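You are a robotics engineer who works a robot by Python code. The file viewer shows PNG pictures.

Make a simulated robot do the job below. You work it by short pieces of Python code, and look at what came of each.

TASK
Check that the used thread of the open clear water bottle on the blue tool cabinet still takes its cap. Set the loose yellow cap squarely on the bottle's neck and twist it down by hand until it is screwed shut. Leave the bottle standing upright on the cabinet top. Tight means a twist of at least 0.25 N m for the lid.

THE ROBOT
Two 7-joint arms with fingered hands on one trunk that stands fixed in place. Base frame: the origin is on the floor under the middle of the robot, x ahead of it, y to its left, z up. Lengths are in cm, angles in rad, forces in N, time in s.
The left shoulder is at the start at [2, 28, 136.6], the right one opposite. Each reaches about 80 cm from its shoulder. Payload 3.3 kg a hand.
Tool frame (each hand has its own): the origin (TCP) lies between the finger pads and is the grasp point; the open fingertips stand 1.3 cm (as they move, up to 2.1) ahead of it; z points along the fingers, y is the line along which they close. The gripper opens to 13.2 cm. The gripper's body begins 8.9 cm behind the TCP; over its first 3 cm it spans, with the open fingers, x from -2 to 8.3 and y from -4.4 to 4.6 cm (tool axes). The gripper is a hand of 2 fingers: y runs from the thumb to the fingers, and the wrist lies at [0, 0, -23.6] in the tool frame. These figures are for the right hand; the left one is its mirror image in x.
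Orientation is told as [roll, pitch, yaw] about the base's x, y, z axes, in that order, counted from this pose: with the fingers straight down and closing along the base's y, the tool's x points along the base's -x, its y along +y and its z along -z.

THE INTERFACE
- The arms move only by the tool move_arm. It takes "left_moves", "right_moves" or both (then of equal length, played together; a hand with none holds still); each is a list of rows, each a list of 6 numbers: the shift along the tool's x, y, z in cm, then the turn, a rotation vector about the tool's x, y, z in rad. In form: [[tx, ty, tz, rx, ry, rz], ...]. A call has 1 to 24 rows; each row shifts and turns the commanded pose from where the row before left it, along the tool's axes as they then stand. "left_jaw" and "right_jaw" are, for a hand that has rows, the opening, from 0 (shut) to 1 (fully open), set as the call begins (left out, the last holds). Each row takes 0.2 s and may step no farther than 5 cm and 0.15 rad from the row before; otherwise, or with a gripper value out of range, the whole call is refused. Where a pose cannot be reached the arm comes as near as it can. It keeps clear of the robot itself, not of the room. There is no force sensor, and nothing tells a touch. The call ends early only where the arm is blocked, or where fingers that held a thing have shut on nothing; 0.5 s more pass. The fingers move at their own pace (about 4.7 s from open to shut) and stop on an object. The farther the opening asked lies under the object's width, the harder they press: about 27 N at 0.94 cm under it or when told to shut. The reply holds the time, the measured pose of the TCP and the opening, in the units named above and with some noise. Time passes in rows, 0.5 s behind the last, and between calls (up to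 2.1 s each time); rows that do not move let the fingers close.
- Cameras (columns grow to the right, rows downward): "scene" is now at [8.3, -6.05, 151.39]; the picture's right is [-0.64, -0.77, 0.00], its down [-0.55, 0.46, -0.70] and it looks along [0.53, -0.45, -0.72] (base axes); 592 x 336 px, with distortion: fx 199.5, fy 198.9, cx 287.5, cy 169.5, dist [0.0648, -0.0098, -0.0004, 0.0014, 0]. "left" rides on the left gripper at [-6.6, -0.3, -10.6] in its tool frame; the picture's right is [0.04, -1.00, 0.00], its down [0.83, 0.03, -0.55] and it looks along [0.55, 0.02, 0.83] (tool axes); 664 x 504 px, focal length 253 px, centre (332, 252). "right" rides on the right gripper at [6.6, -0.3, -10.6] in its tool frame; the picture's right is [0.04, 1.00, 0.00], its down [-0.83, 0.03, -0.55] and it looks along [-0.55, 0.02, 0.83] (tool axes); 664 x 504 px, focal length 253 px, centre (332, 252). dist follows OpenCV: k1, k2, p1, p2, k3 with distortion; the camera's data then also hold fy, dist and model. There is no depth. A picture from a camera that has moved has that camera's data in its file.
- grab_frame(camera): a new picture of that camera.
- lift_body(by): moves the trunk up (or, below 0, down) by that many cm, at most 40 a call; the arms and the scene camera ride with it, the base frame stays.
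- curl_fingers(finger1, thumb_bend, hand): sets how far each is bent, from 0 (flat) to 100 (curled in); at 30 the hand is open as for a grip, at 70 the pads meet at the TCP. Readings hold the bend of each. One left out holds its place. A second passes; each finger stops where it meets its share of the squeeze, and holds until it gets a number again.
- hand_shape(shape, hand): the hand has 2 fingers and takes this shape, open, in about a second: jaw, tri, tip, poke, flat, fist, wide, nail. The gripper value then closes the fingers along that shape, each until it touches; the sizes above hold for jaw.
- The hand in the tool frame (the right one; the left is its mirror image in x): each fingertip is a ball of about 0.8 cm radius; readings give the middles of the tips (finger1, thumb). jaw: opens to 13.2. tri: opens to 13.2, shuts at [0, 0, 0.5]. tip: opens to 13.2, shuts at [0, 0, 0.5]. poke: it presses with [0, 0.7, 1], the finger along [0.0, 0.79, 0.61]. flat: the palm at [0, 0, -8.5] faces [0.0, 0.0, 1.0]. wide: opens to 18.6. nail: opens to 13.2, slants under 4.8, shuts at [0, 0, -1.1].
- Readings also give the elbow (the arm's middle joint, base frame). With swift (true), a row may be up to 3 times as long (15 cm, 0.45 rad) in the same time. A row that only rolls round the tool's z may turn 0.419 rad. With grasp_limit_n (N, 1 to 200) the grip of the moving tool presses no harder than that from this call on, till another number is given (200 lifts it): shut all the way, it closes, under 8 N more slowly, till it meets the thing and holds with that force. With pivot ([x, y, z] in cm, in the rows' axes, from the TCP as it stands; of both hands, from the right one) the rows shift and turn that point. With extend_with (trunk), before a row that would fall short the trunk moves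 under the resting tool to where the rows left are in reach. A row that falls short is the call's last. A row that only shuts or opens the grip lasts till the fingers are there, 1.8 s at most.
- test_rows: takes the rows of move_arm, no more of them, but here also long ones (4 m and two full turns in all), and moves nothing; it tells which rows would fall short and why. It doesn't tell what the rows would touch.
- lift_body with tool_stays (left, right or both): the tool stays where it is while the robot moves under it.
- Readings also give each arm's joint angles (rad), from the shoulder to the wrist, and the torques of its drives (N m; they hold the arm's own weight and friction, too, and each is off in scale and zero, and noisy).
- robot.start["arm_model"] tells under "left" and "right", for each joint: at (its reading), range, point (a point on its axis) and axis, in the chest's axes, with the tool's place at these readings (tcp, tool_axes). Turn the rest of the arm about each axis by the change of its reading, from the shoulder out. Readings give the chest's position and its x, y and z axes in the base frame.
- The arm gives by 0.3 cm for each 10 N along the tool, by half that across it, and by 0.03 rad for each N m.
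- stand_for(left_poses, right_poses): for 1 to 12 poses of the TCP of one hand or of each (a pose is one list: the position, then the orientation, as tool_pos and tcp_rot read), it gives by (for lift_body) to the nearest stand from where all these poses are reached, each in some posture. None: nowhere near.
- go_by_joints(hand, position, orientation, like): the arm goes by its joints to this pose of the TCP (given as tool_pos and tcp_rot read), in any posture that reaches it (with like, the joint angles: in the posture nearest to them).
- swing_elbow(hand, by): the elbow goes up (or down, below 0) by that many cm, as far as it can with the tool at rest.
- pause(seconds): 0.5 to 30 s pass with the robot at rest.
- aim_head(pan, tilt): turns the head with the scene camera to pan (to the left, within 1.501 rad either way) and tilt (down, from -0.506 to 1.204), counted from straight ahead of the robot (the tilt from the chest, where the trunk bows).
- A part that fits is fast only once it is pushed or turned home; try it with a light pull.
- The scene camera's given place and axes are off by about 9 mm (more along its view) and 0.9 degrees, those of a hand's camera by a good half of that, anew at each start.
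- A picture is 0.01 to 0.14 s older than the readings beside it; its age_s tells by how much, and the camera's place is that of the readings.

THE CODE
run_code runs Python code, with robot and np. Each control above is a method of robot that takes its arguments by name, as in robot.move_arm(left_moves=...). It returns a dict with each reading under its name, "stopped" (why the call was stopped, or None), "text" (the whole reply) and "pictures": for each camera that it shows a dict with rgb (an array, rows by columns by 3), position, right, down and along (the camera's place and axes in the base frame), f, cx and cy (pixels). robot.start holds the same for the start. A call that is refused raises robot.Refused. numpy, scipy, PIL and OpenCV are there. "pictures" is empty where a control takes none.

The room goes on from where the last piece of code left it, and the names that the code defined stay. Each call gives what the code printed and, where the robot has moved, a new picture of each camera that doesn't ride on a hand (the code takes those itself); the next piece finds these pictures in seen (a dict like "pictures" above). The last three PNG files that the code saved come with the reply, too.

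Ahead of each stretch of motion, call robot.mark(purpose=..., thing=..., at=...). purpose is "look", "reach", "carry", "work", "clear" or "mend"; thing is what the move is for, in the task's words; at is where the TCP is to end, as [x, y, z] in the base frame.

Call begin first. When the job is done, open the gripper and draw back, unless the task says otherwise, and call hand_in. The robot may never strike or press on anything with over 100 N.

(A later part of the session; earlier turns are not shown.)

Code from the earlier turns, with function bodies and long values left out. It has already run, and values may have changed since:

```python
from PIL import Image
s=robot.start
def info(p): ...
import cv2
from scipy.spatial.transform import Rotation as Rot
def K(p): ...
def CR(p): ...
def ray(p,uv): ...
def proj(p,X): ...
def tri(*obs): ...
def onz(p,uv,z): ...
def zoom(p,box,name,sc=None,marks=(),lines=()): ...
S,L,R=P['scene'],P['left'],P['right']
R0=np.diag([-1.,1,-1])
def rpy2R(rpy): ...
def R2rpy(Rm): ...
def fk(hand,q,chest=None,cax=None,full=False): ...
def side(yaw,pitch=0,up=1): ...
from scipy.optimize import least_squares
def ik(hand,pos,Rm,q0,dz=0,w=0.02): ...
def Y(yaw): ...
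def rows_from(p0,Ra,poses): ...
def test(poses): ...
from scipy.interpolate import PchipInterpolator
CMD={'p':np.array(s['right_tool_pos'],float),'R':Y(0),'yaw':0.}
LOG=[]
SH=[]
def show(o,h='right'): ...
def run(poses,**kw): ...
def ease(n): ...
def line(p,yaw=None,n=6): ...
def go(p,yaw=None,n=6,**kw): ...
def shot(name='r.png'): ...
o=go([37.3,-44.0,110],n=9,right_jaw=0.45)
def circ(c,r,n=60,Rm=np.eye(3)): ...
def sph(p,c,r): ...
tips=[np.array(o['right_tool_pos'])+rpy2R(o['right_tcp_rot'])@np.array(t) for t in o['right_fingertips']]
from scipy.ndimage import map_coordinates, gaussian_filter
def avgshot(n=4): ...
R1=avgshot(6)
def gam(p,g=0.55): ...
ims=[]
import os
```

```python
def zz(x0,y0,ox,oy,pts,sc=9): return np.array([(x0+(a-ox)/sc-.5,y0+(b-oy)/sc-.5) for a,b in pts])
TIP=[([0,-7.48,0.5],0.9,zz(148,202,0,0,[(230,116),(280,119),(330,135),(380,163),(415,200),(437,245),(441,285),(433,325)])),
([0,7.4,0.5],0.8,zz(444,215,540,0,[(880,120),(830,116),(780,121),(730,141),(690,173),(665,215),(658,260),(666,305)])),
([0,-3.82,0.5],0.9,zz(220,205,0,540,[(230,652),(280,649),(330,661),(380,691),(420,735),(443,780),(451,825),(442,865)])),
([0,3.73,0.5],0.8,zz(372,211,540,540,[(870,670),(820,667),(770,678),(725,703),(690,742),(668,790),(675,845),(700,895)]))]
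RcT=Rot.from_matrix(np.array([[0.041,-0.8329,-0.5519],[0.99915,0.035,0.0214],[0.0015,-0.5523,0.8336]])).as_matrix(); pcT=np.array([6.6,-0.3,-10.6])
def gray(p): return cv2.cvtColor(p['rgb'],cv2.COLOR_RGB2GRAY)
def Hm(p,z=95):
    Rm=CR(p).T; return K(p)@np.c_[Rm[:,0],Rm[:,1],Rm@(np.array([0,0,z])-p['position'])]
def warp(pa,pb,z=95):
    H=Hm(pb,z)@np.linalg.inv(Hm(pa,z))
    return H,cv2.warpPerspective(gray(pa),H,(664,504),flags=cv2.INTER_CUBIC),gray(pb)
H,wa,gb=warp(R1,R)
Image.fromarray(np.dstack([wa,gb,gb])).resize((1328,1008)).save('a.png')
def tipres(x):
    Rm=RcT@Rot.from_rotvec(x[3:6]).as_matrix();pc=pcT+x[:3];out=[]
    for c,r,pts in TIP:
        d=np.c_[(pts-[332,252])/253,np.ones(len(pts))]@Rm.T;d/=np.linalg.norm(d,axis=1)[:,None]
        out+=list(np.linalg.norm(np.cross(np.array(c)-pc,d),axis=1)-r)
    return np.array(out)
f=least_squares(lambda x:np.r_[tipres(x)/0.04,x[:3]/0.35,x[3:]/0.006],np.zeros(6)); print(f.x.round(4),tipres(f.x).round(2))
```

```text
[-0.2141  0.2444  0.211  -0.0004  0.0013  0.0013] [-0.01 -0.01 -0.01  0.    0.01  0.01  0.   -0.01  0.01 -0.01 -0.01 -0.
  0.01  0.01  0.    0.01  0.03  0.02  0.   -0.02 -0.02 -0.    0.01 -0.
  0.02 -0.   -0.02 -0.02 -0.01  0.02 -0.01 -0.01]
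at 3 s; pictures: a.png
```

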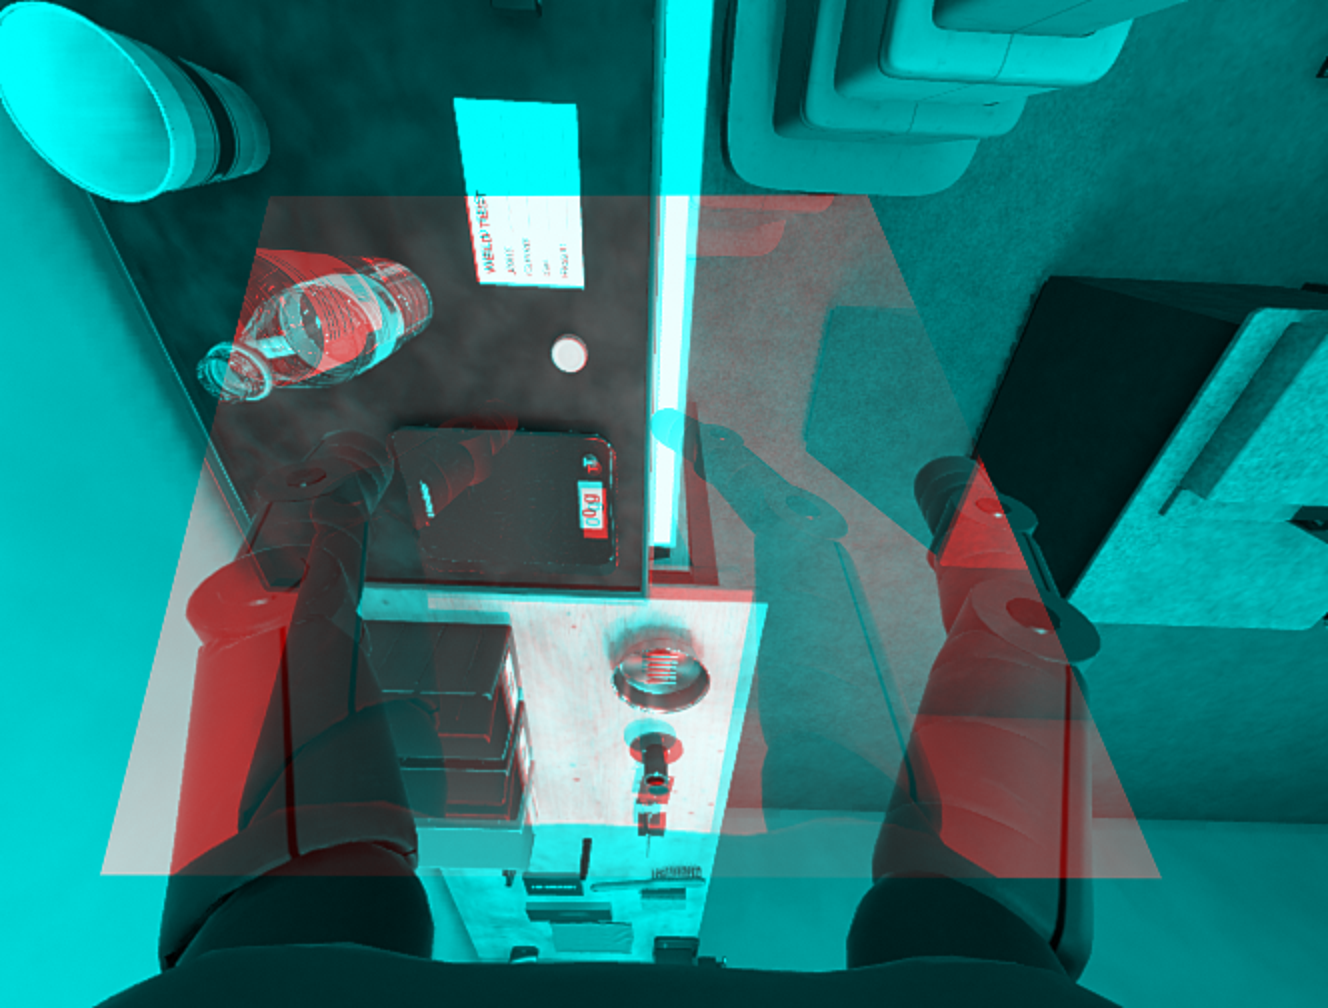

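```python
XC=f.x.copy()
def toolpose(p):
    Rt=Rot.from_matrix(CR(p)@RcT.T).as_matrix(); return np.array(p['position'])-Rt@pcT,Rt
def corr(p,x=None,dp=np.zeros(6)):
    x=XC if x is None else x
    pt,Rt=toolpose(p); pt=pt+dp[:3]; Rt=Rot.from_rotvec(dp[3:]).as_matrix()@Rt
    Rm=Rt@RcT@Rot.from_rotvec(x[3:6]).as_matrix(); q=dict(p); q['position']=pt+Rt@(pcT+x[:3]); q['right'],q['down'],q['along']=Rm.T; return q
def yellow_outline(p,c,rmax,n=48):
    im=p['rgb'].astype(float); Yl=im[...,0]; pts=[]
    for a in np.linspace(0,2*np.pi,n,endpoint=False):
        rr=np.arange(0,rmax,0.1); v=map_coordinates(Yl,[c[1]+rr*np.sin(a),c[0]+rr*np.cos(a)],order=1)
        bg=np.median(v[-15:]); idx=np.where(v>bg+35)[0][-1]; fg=v[max(idx-25,0):idx-8].max(); i=np.where(v>(bg+fg)/2)[0][-1]
        pts.append((c[0]+rr[i]*np.cos(a),c[1]+rr[i]*np.sin(a)))
    return np.array(pts)
from scipy.spatial import ConvexHull
def cylres(p,pts,c,r,h,Rm=np.eye(3)):
    X=np.vstack([circ(c,r,48,Rm),circ(np.array(c)+Rm@[0,0,h-0.12],r,48,Rm),circ(np.array(c)+Rm@[0,0,h],r-0.12,48,Rm)])
    E=ConvexHull(proj(p,X)).equations; return (pts@E[:,:2].T+E[:,2]).max(1)
O0=yellow_outline(R,(284,176.5),15);O1=yellow_outline(R1,(320,175),25);OL=yellow_outline(L,(569,53),22)
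for z in (94.3,94.8,95.3):
    g=least_squares(lambda x:np.r_[cylres(corr(R1),O1,[x[0],x[1],z],x[2],x[3])],[38,-45,1.5,1.3]); g0=least_squares(lambda x:np.r_[cylres(corr(R),O0,[x[0],x[1],z],x[2],x[3])],[38,-45,1.5,1.3]); gl=least_squares(lambda x:np.r_[cylres(L,OL,[x[0],x[1],z],x[2],x[3])],[38,-45,1.5,1.3])
    print(z,g.x.round(2),g.fun.std().round(2),g0.x.round(2),gl.x.round(2))
    print('  card',[onz(corr(R),uv,z) for uv in [(239.7,141.4),(291.6,143.9),(289,52),(227,49)]],[onz(corr(R1),uv,z) for uv in [(231.4,102.5),(339.6,107.7)]])
```

```text
94.3 [ 38.34 -44.91   1.61   1.63] 0.21 [ 38.55 -44.95   1.56   1.24] [ 37.48 -45.27   1.64   1.4 ]
  card [array([ 32.66, -52.62,  94.3 ]), array([ 32.71, -43.31,  94.3 ]), array([ 19.59, -43.08,  94.3 ]), array([ 19.62, -52.44,  94.3 ])] [array([ 32.42, -52.94,  94.3 ]), array([ 32.43, -43.24,  94.3 ])]
94.8 [ 38.2  -44.89   1.58   1.6 ] 0.21 [ 38.4  -44.86   1.55   1.22] [ 37.45 -44.9    1.63   1.39]
  card [array([ 32.57, -52.45,  94.8 ]), array([ 32.62, -43.24,  94.8 ]), array([ 19.63, -43.01,  94.8 ]), array([ 19.66, -52.28,  94.8 ])] [array([ 32.39, -52.77,  94.8 ]), array([ 32.4 , -43.26,  94.8 ])]
95.3 [ 38.05 -44.88   1.55   1.57] 0.21 [ 38.25 -44.78   1.53   1.21] [ 37.43 -44.54   1.61   1.38]
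  card [array([ 32.47, -52.29,  95.3 ]), array([ 32.52, -43.17,  95.3 ]), array([ 19.67, -42.95,  95.3 ]), array([ 19.7 , -52.12,  95.3 ])] [array([ 32.35, -52.61,  95.3 ]), array([ 32.36, -43.28,  95.3 ])]
at 3 s; pictures: none, as the robot has not moved
```

```python
robot.mark(purpose='reach',thing='yellow cap',at=[38.1,-44.9,96.6])
o=go([38.1,-44.93,99.8],n=6,right_jaw=0.37)
R2=avgshot(4); print(info(R2)); print(toolpose(R2)[0],R2rpy(toolpose(R2)[1]),toolpose(R1)[0],R2rpy(toolpose(R1)[1]),toolpose(R)[0],R2rpy(toolpose(R)[1]))
Image.fromarray(R2['rgb']).save('r.png')
zoom(R2,(240,140,420,300),'a.png',6)
```

```text
t 4.5 stopped None
   tool_pos [38.07, -44.75, 100.03]
   tcp_rot [0.005, 0.001, 0.002]
   width 4.81
   fingertips [[-0.05, 3.23, 0.45], [0.02, -3.33, 0.46]]
   joint angles [-1.091, 2.358, 0.4, 1.648, -0.733, 0.276, 0.782]
   joint torques [11.3, 2.72, 2.69, -1.81, 0.05, 0.04, 0.11]
   elbow [22.37, -47.8, 144.2]
   chest [0.55, -0.45, 136.47]  cmd [ 38.1  -44.93  99.8 ] [0. 0. 0.]
{'position': [31.33, -45.16, 110.56], 'right': [-0.0409, 0.9991, 0.0017], 'down': [0.8335, 0.0331, 0.5515], 'along': [0.551, 0.024, -0.8342], 'f': 253.0, 'cx': 332.0, 'cy': 252.0, 'age_s': 0.046, 'rgb': (504, 664, 3)}
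[ 37.91832226 -44.82702646  99.95372175] [ 0.00318661  0.00110523 -0.00012188] [ 37.07872709 -44.0236147  110.21062181] [0.00424966 0.00011347 0.00020334] [ 29.80160928 -36.46272132 132.93212295] [ 0.00359352 -0.00014793 -0.00012278]
at 5 s; pictures: scene, r.png, a.png
```

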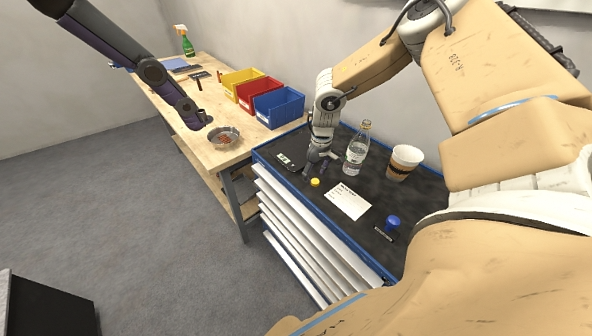

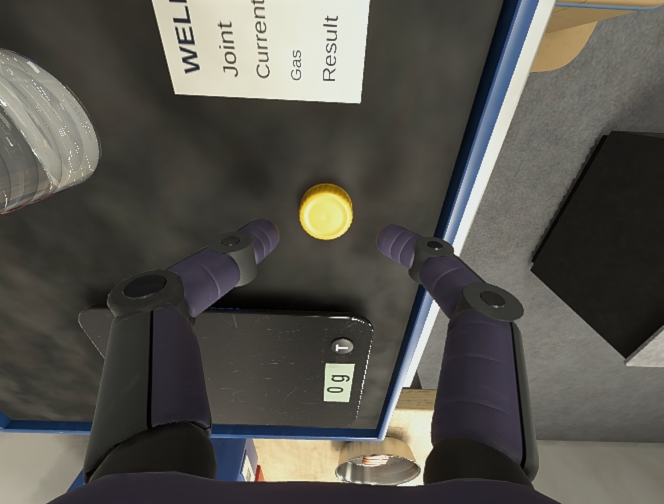

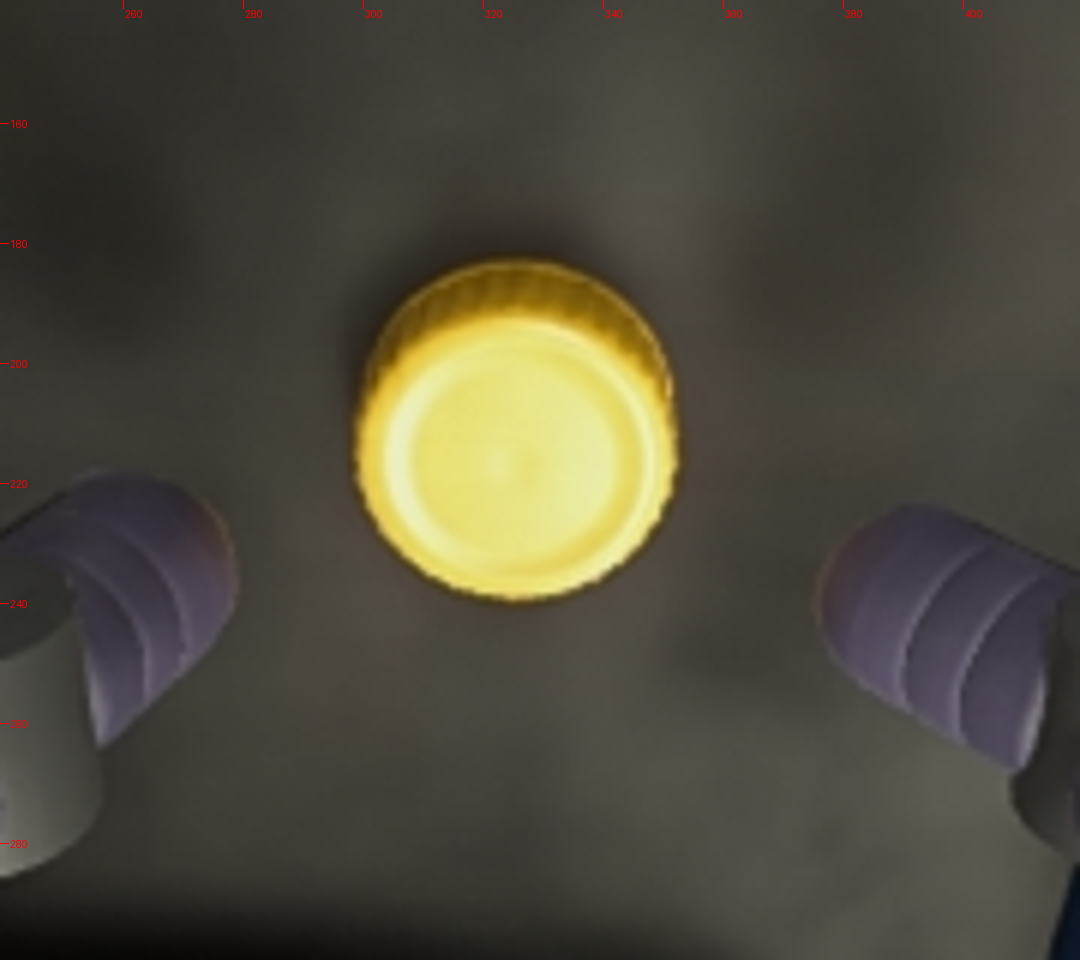

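```python
def edge_pts(p,a,b,n=20,w=4):
    g=gray(p).astype(float); a=np.array(a,float);b=np.array(b,float); d=(b-a)/np.linalg.norm(b-a); nn=np.array([-d[1],d[0]]); out=[]
    for t in np.linspace(0.08,0.92,n):
        c=a+(b-a)*t; rr=np.arange(-w,w+.01,0.1); v=map_coordinates(g,[c[1]+rr*nn[1],c[0]+rr*nn[0]],order=1)
        m=(v[:8].mean()+v[-8:].mean())/2; i=np.where(np.diff(np.sign(v-m))!=0)[0]
        if len(i)==1: out.append(c+nn*(rr[i[0]]+.05))
    return np.array(out)
def corner(e1,e2):
    ls=[]
    for e in (e1,e2):
        m=e.mean(0);nn=np.linalg.svd(e-m)[2][1];ls.append((nn,nn@m))
    return np.linalg.solve([l[0] for l in ls],[l[1] for l in ls])
def card(p,pts):
    es=[edge_pts(p,pts[i],pts[i+1],w=2.5) for i in range(len(pts)-1)]; return [corner(es[i],es[i+1]) for i in range(len(es)-1)]
C0=card(R,[(227,49),(239.7,141.4),(291.6,143.9),(289,52),(227,49),(239.7,141.4)])
C1=card(R1,[(217,0),(231.4,102.5),(339.6,107.7),(345,0)])
C2=card(R2,[(153,0),(175,94),(360,102.5),(370,0)])
print(np.round(C0,1),np.round(C1,1),np.round(C2,1))
O2=yellow_outline(R2,(326,211),36)
TIP.append(([0,-3.32,0.5],0.9,zz(240,140,0,0,[(100,471),(140,472),(180,486),(215,515),(234,555),(236,590),(225,622)],6)))
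TIP.append(([0,3.22,0.5],0.8,zz(240,140,0,0,[(945,509),(910,504),(870,517),(838,545),(818,585),(820,625),(843,660)],6)))
views=[R,R1,R2];Os=[O0,O1,O2];Cs=[C0,C1,C2]
def res(x):
    xc=x[:6];cx,cy,z,r,h,bias=x[6:12];cs=x[12:20].reshape(4,2);dps=x[20:].reshape(3,6)
    out=[tipres(xc)/0.04,xc[:3]/0.35,xc[3:]/0.006,(dps[:,:3]/0.04).ravel(),(dps[:,3:]/0.001).ravel(),[bias/0.3]]
    for p,O,C,dp in zip(views,Os,Cs,dps):
        q=corr(p,xc,dp); out.append((cylres(q,O,[cx,cy,z],r,h)-bias)/0.6)
        out.append((proj(q,np.c_[cs,[z+0.03]*4])[:len(C)]-np.array(C)).ravel()/0.3)
    return np.concatenate(out)
x0=np.r_[XC,38.1,-44.9,95.2,1.55,1.4,0,[32.47,-52.29,32.52,-43.17,19.67,-42.95,19.7,-52.12],np.zeros(18)]
g=least_squares(res,x0,x_scale='jac'); sd=np.sqrt(np.diag(np.linalg.inv(g.jac.T@g.jac)))
print(g.x[:20].round(3),sd[:12].round(3),g.cost,g.x[20:].round(3))
pt,Rt=toolpose(R2); pt=pt+g.x[32:35]; print('cap base minus tcp',g.x[6:9]-pt)
q=corr(R2,g.x[:6],g.x[32:]); c=g.x[6:9]
zoom(R2,(285,170,365,250),'a.png',12,marks=O2,lines=[proj(q,circ(c,g.x[9])),proj(q,circ(c+[0,0,g.x[10]],g.x[9]-.12))])
```

```text
[[239.4 141.5]
 [291.7 144. ]
 [287.9  51.8]
 [226.1  48.5]] [[231.7 102.3]
 [339.1 107.6]] [[174.3  93.7]
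 [360.1 103.1]]
[-2.6600e-01  3.6800e-01  1.9000e-01  4.0000e-03 -7.0000e-03  1.0000e-03
  3.7852e+01 -4.4949e+01  9.5811e+01  1.5270e+00  1.4510e+00 -1.4300e-01
  3.2194e+01 -5.2493e+01  3.2261e+01 -4.3399e+01  1.9493e+01 -4.3261e+01
  1.9436e+01 -5.2324e+01] [0.027 0.029 0.026 0.002 0.002 0.002 0.056 0.035 0.112 0.018 0.059 0.128] 28.945289033175857 [-0.005 -0.011  0.004 -0.     0.     0.    -0.01  -0.008 -0.01  -0.
  0.    -0.     0.015  0.019  0.005  0.    -0.    -0.   ]
cap base minus tcp [-0.08124472 -0.14074709 -4.14833191]
at 5 s; pictures: a.png
```

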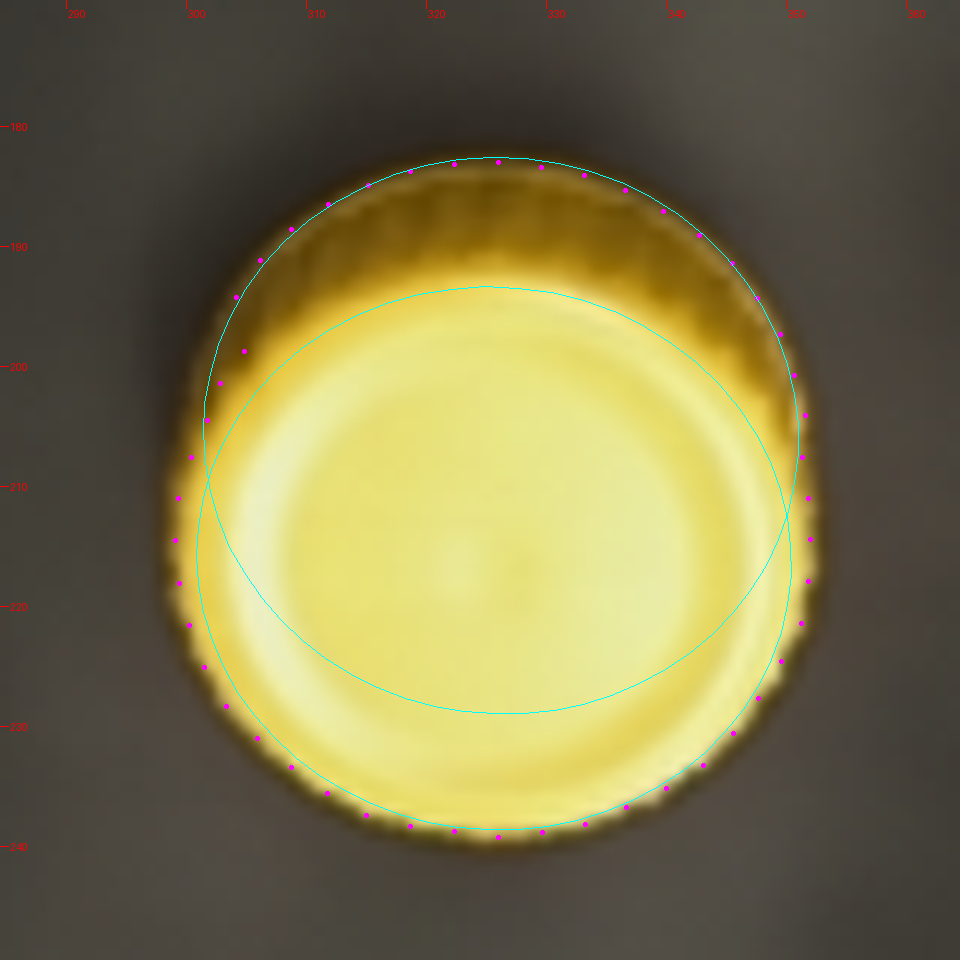

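```python
XC=g.x[:6].copy(); CAP=g.x[6:11].copy()
CMD['R']=rpy2R([0.0035,0.0003,0])
robot.mark(purpose='reach',thing='yellow cap',at=[38.0,-44.9,97.3])
o=go([38.03,-45.07,97.08],n=4)
R3=avgshot(4); print(toolpose(R3)[0],R2rpy(toolpose(R3)[1]))
q=corr(R3)
O3=yellow_outline(R3,proj(q,CAP[:3]+[0,0,.7])[0],43)
h=least_squares(lambda x:cylres(q,O3,x,CAP[3],CAP[4])+0.14,CAP[:3],loss='soft_l1',f_scale=0.5); print(h.x,h.x-toolpose(R3)[0])
zoom(R3,(240,160,420,310),'a.png',6,marks=O3,lines=[proj(q,circ(CAP[:3],CAP[3])),proj(q,circ(CAP[:3]+[0,0,CAP[4]],CAP[3]-.12))])
```

```text
t 5.7 stopped None
   tool_pos [38.05, -44.92, 97.4]
   tcp_rot [0.0, -0.005, 0.0]
   width 4.81
   fingertips [[-0.01, 3.12, 0.5], [0.02, -3.33, 0.46]]
   joint angles [-1.147, 2.416, 0.309, 1.621, -0.588, 0.264, 0.829]
   joint torques [9.89, 2.18, 1.78, -1.66, 0.01, 0.22, 0.0]
   elbow [23.57, -46.52, 143.06]
   chest [0.52, -0.39, 136.45]  cmd [ 38.03 -45.07  97.08] [0. 0. 0.]
[ 37.82494294 -44.87265745  97.33234308] [ 0.00125668 -0.00331809  0.00060618]
[ 37.82064884 -44.93372739  95.73394241] [-0.0042941  -0.06106994 -1.59840067]
at 6 s; pictures: scene, a.png
```

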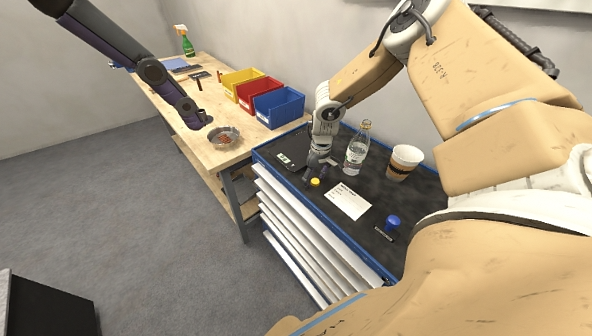

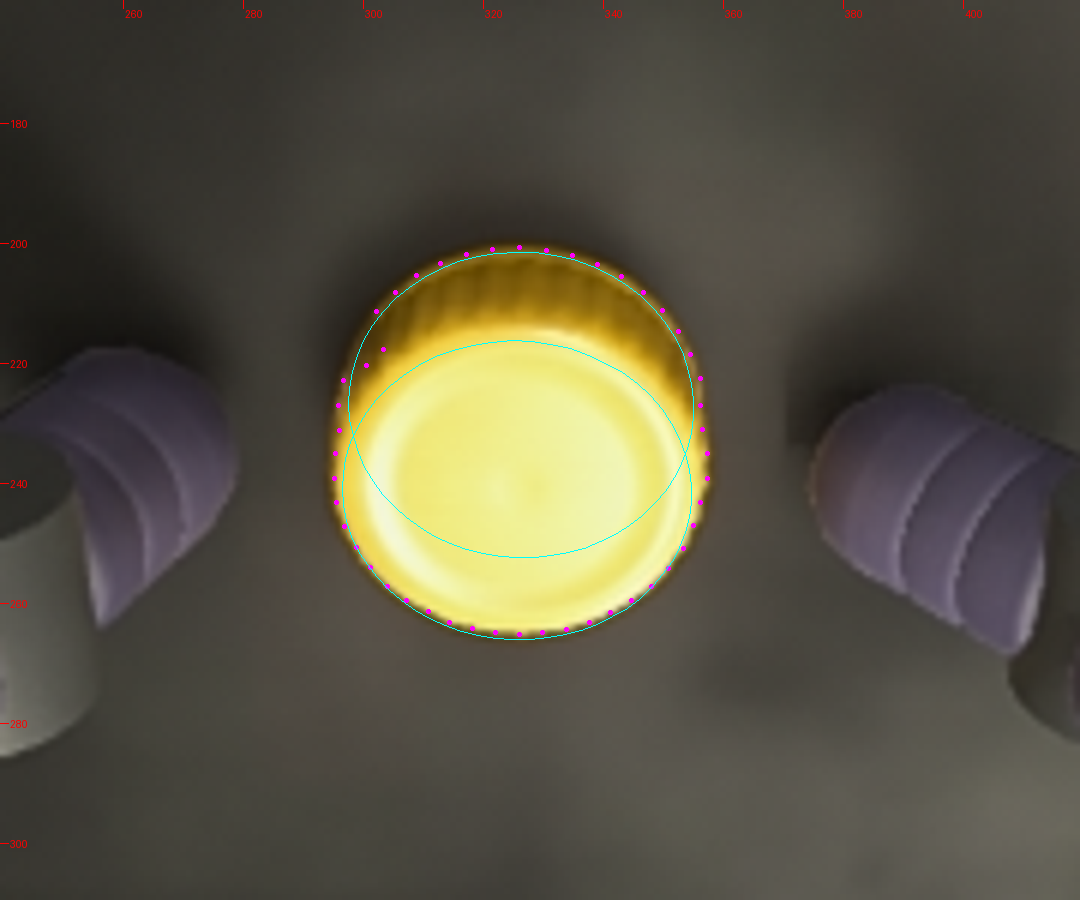

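```python
robot.mark(purpose='reach',thing='yellow cap',at=[38.0,-44.9,97.3])
p=np.array([38.03,-45.10,96.96])
o=run([(p,Y(0))]*7,right_jaw=0.0)
R4=avgshot(4); print(toolpose(R4)[0],R2rpy(toolpose(R4)[1]))
q=corr(R4)
zoom(R4,(240,160,420,310),'a.png',6,lines=[proj(q,circ(CAP[:3],CAP[3])),proj(q,circ(CAP[:3]+[0,0,CAP[4]],CAP[3]-.12))])
```

```text
t 7.5 stopped None
   tool_pos [37.97, -45.17, 97.28]
   tcp_rot [-0.003, -0.003, -0.001]
   width 2.94
   fingertips [[-0.05, 2.21, 0.47], [0.07, -1.93, 0.31]]
   joint angles [-1.15, 2.416, 0.309, 1.618, -0.588, 0.262, 0.827]
   joint torques [10.25, 2.29, 2.2, -1.12, 0.19, 0.41, 0.03]
   elbow [23.72, -46.99, 143.5]
   chest [0.53, -0.44, 136.44]  cmd [ 38.03 -45.1   96.96] [0. 0. 0.]
[ 38.00030788 -44.99328673  97.28483538] [-0.00152159 -0.00381854  0.00042805]
at 8 s; pictures: scene, a.png
```

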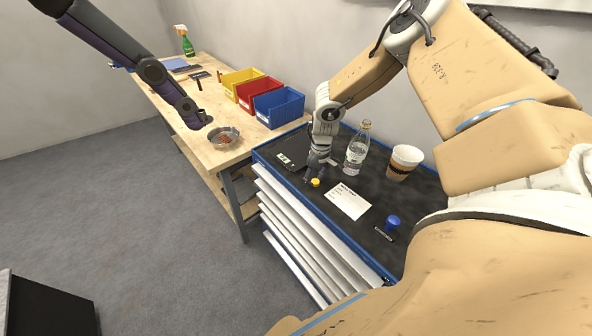

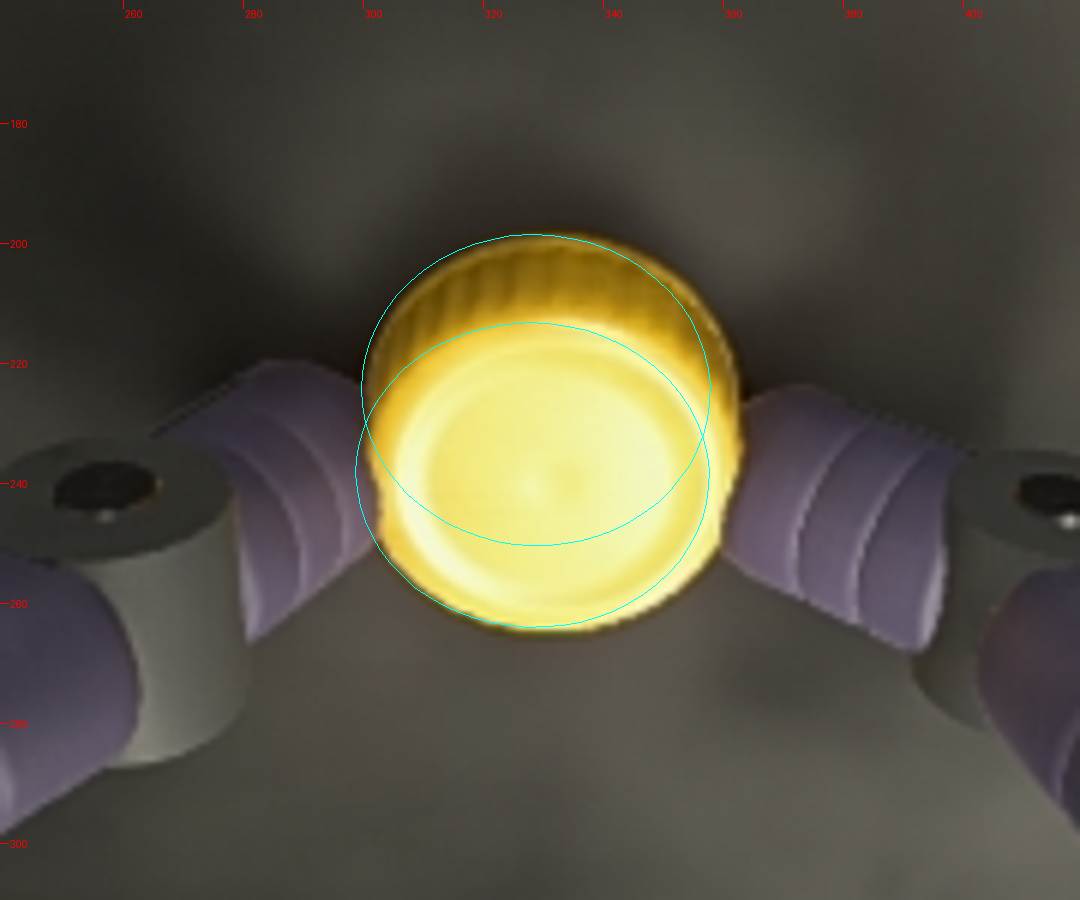

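```python
def outline2(p,c,r0,r1,angs):
    im=p['rgb'].astype(float); Yl=(im[...,0]+im[...,1])/2-im[...,2]*1.0; pts=[]
    for a in np.radians(angs):
        rr=np.arange(r0,r1,0.1); v=map_coordinates(Yl,[c[1]+rr*np.sin(a),c[0]+rr*np.cos(a)],order=1)
        bg=np.median(v[-15:]); w=np.where(v>bg+30)[0]
        if len(w)==0: continue
        idx=w[-1]; fg=v[max(idx-22,0):idx+1].max(); i=np.where(v>(bg+fg)/2)[0][-1]
        pts.append((c[0]+rr[i]*np.cos(a),c[1]+rr[i]*np.sin(a)))
    return np.array(pts)
def tcam(p,x=None):
    # camera in a level frame tied to the tool (x ahead at yaw 0, z up, origin TCP)
    x=XC if x is None else x
    Rm=R0@RcT@Rot.from_rotvec(x[3:6]).as_matrix(); q=dict(p); q['position']=R0@(pcT+x[:3]); q['right'],q['down'],q['along']=Rm.T; return q
def capfit(p,c,angs=np.r_[np.arange(45,136,4),np.arange(195,346,4)],r=None,hh=None):
    O=outline2(p,c,15,42,angs); q=tcam(p); r=r or CAP[3]; hh=hh or CAP[4]
    f=least_squares(lambda x:np.r_[cylres(q,O,x[:3],r,hh,Rot.from_rotvec([x[3],x[4],0]).as_matrix())],[0,0,-1.5,0,0],loss='soft_l1',f_scale=0.4)
    Rm=Rot.from_rotvec([f.x[3],f.x[4],0]).as_matrix()
    print('base',f.x[:3].round(2),'tilt deg',np.degrees(f.x[3:]).round(1),'rms',f.fun.std().round(2))
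    return f.x,O,[proj(q,circ(f.x[:3],r,Rm=Rm)),proj(q,circ(f.x[:3]+Rm@[0,0,hh],r-.12,Rm=Rm)),proj(q,circ(f.x[:3]+Rm@[0,0,hh],1.05,Rm=Rm))]
for nm,p,c in (('a.png',R3,(326,233)),('b.png',R4,(332,231))):
    x,O,ls=capfit(p,c); zoom(p,(285,190,375,275),nm,11,marks=O,lines=ls)
```

```text
base [-0.15 -0.06 -1.4 ] tilt deg [2.  6.1] rms 0.15
base [-0.42  0.18 -1.09] tilt deg [-1.3  8.5] rms 0.27
at 8 s; pictures: a.png, b.png
```

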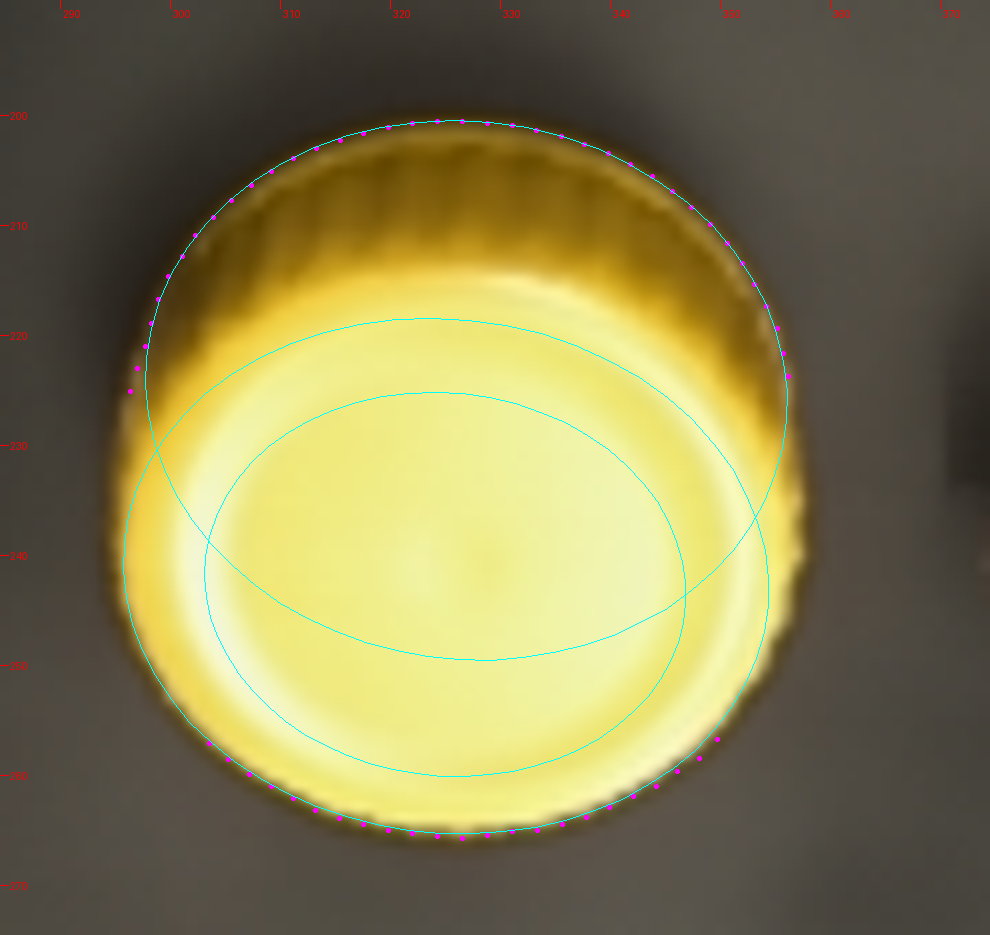

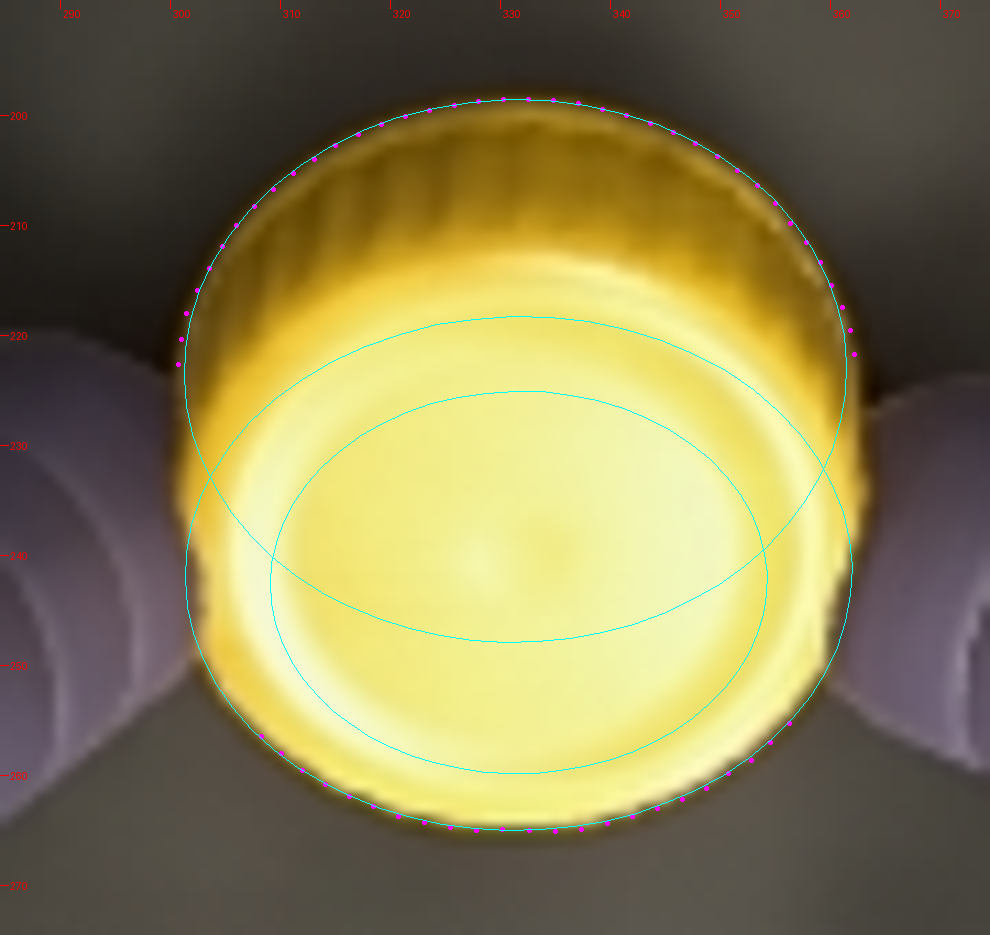

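```python
def capmodel(sh,n=72):
    rb,rt,h,fl=sh; prof=[(rb,0.03),(rt,h-fl)]+[(rt-fl+fl*np.cos(a),h-fl+fl*np.sin(a)) for a in np.radians([22,45,67,90])]
    return np.vstack([circ([0,0,z],r,n) for r,z in prof])
def silres(q,O,c,Rm,sh):
    E=ConvexHull(proj(q,np.array(c)+capmodel(sh)@Rm.T)).equations; return (O@E[:,:2].T+E[:,2]).max(1)
A_=np.arange(0,360,5)
OO=[outline2(R1,(320,175),8,25,A_),outline2(R2,(326,211),12,36,A_),outline2(R3,(326,233),15,42,A_)]
def rs(x):
    out=[]
    for i,(p,O) in enumerate(zip((R1,R2,R3),OO)): out.append(silres(corr(p),O,x[4+3*i:7+3*i],np.eye(3),x[:4])-x[13]); out.append([(x[6+3*i]-95.8)/0.06*0.3])
    return np.concatenate(out+[[x[13]/0.3*0.3]])
g2=least_squares(rs,np.r_[1.53,1.53,1.4,0.15,CAP[:3],CAP[:3],CAP[:3],0],loss='soft_l1',f_scale=0.4); print(g2.x.round(3),g2.fun.std()); SHP=g2.x[:4];BIAS=g2.x[13]
pt,Rt=toolpose(R3); c3=R0@Rt.T@(g2.x[10:13]-pt); Rm3=R0@Rt.T; print('c3',c3)
def capfit(p,c,angs=np.r_[np.arange(35,146,3),np.arange(183,358,3)]):
    O=outline2(p,c,15,42,angs); q=tcam(p)
    f=least_squares(lambda x:silres(q,O,x[:3],Rot.from_rotvec([x[3],x[4],0]).as_matrix(),SHP)-BIAS,[0,0,-1.5,0,0],loss='soft_l1',f_scale=0.4)
    print('sil base',f.x[:3].round(2),'tilt deg',np.degrees(f.x[3:]).round(1),'rms',f.fun.std().round(2)); return f.x,O
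x3,_=capfit(R3,(326,233));x4,O4=capfit(R4,(332,231))
# texture alignment
rb,rt,hh,fl=SHP
pts=[(x,y,hh) for x in np.arange(-1.4,1.41,.05) for y in np.arange(-1.3,1.31,.05) if np.hypot(x,y)<rt-fl]
for a in np.radians(np.arange(115,246,1.5)):
    pts+=[(r*np.cos(a),r*np.sin(a),z) for r,z in [(rb+(rt-rb)*z/(hh-fl),z) for z in np.arange(0.0,hh-fl,.08)]+[(rt-fl+fl*np.cos(b),hh-fl+fl*np.sin(b)) for b in np.radians([15,35,55,75])]]
MP=np.array(pts)
def hp(p):
    im=p['rgb'].astype(float); return [gaussian_filter(im[...,k],0.7)-gaussian_filter(im[...,k],3) for k in range(3)]
def samp(ims,uv): return np.concatenate([map_coordinates(im,[uv[:,1],uv[:,0]],order=1) for im in ims])
TEX=samp(hp(R3),proj(tcam(R3),c3+MP@Rm3.T))
def texfit(p,O,x0):
    ims=hp(p);q=tcam(p)
    def fn(x):
        Rm=Rot.from_rotvec(x[3:6]).as_matrix()
        return np.r_[(samp(ims,proj(q,x[:3]+MP@Rm.T))-x[6]*TEX)/12,(silres(q,O,x[:3],Rm,SHP)-BIAS)/0.25]
    f=least_squares(fn,np.r_[x0,0,1],loss='soft_l1',diff_step=None,x_scale=[.1,.1,.1,.03,.03,.03,.1])
    print('tex base',f.x[:3].round(2),'tilt deg',np.degrees(f.x[3:6]).round(1),f.x[6].round(2),f.cost.round(1)); return f.x
t3=texfit(R3,_,x3); t4=texfit(R4,O4,x4)
```

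```text
[  1.561   1.545   1.418   0.295  37.921 -44.944  95.817  37.897 -44.979
  95.794  37.857 -44.938  95.772   0.423] 0.12953870425632122
c3 [ 0.02697682 -0.06699758 -1.56025871]
sil base [ 0.02 -0.07 -1.55] tilt deg [0.3 0.9] rms 0.11
sil base [-0.25  0.19 -1.25] tilt deg [-1.2  3.9] rms 0.19
tex base [ 0.03 -0.07 -1.56] tilt deg [-0.1  0.2 -0.1] 1.0 8.9
tex base [-0.19  0.2  -1.33] tilt deg [-0.3  1.3 -0. ] 0.94 495.7
at 8 s; pictures: none, as the robot has not moved
```

```python
def curve(way,n):
    W=np.array([np.r_[CMD['p'],CMD['yaw']]]+[list(w) for w in way],float)
    d=np.r_[0,np.cumsum(np.maximum(np.linalg.norm(np.diff(W[:,:3],axis=0),axis=1)/4,np.abs(np.diff(W[:,3]))/0.14))]
    Q=PchipInterpolator(d/d[-1],W)(ease(n)); return [(q[:3],Y(q[3])) for q in Q],W[-1,3]
robot.mark(purpose='carry',thing='yellow cap',at=[34.0,-60.5,118.0])
ps,yw=curve([(38.0,-45.3,103,0.25),(37.7,-47.5,116,1.15),(36.8,-52.5,121.5,1.9)],18)
rr=np.array(rows_from(CMD['p'],CMD['R'],ps)); print(np.linalg.norm(rr[:,:3],axis=1).max(),np.linalg.norm(rr[:,3:],axis=1).max())
t=robot.test_rows(right_moves=rr.tolist()); print(t['text'])
if 'every row is in reach' in t['text']:
    o=run(ps); CMD['yaw']=yw
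    R5=avgshot(4); print(toolpose(R5)[0],R2rpy(toolpose(R5)[1])); Image.fromarray(R5['rgb']).save('r.png')
    x5,O5=capfit(R5,(332,231))
    zoom(R5,(285,190,375,275),'a.png',10,marks=O5)
```

```text
2.059634343661848 0.13683127572016454
every row is in reach
right fingertips at the last pose, as now bent (base frame): [[34.7, -53.1, 121.3], [38.6, -51.8, 121.4]]
t 11.7 stopped None
   tool_pos [36.9, -52.51, 121.82]
   tcp_rot [0.002, 0.004, 1.895]
   width 2.78
   fingertips [[-0.04, 2.22, 0.58], [-0.07, -2.0, 0.43]]
   joint angles [-0.485, 2.442, 0.134, 1.484, -1.089, 0.78, -1.492]
   joint torques [9.59, 6.69, 2.79, -3.43, -0.03, 0.04, 0.12]
   elbow [15.09, -46.68, 155.14]
   chest [0.43, -0.34, 136.41]  cmd [ 36.8 -52.5 121.5] [0.  0.  1.9]
[ 36.77297419 -52.59013661 121.56938762] [4.60443639e-03 3.19183247e-04 1.89581653e+00]
sil base [-0.17  0.13 -1.44] tilt deg [-2.   1.7] rms 0.9
at 12 s; pictures: scene, r.png, a.png
```

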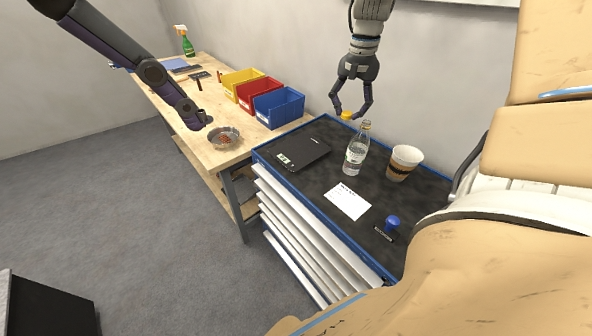

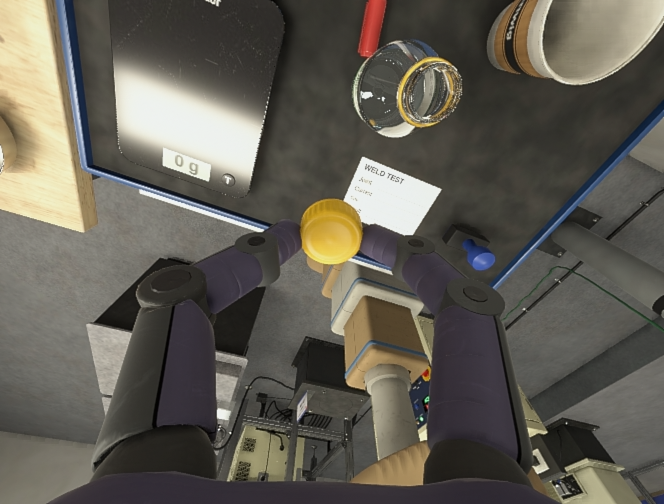

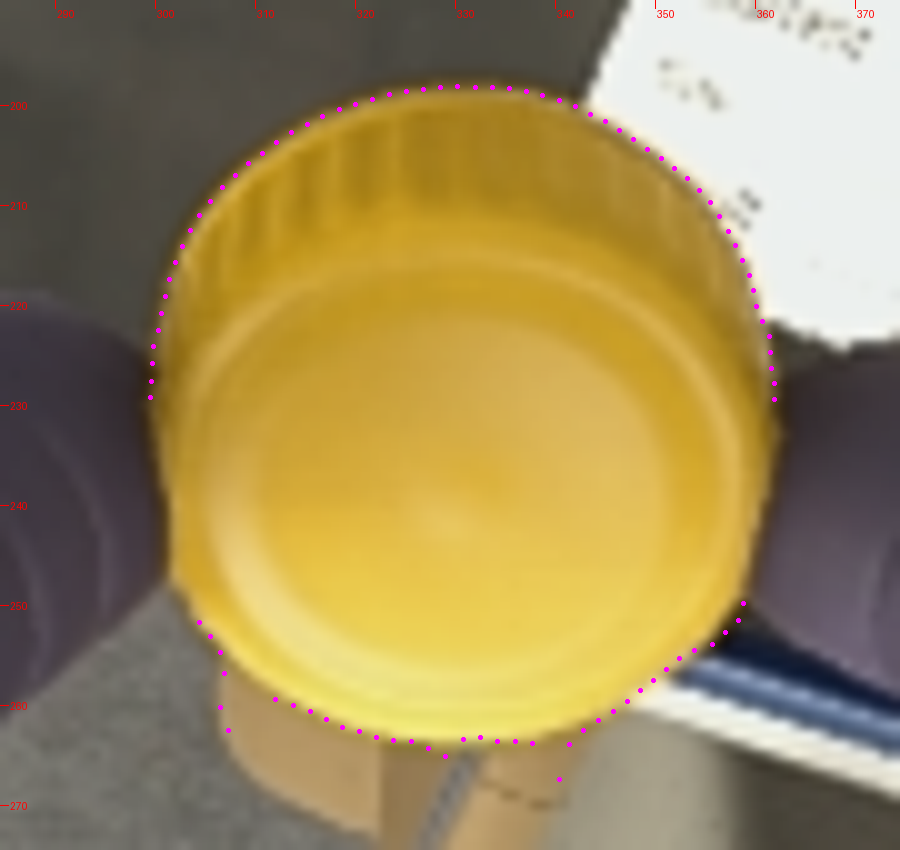

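```python
def avgscene(n=6):
    ps=[robot.grab_frame(camera='scene')['pictures']['scene'] for i in range(n)]
    p=dict(ps[0]); p['rgb']=np.mean([q['rgb'] for q in ps],0).round().astype(np.uint8); return p
S5=avgscene()
zoom(R5,(345,30,475,145),'a.png',8)
zoom(S5,(325,90,385,150),'b.png',14)
zoom(R,(90,160,145,210),'c.png',16)
```

```text
at 12 s; pictures: a.png, b.png, c.png
```

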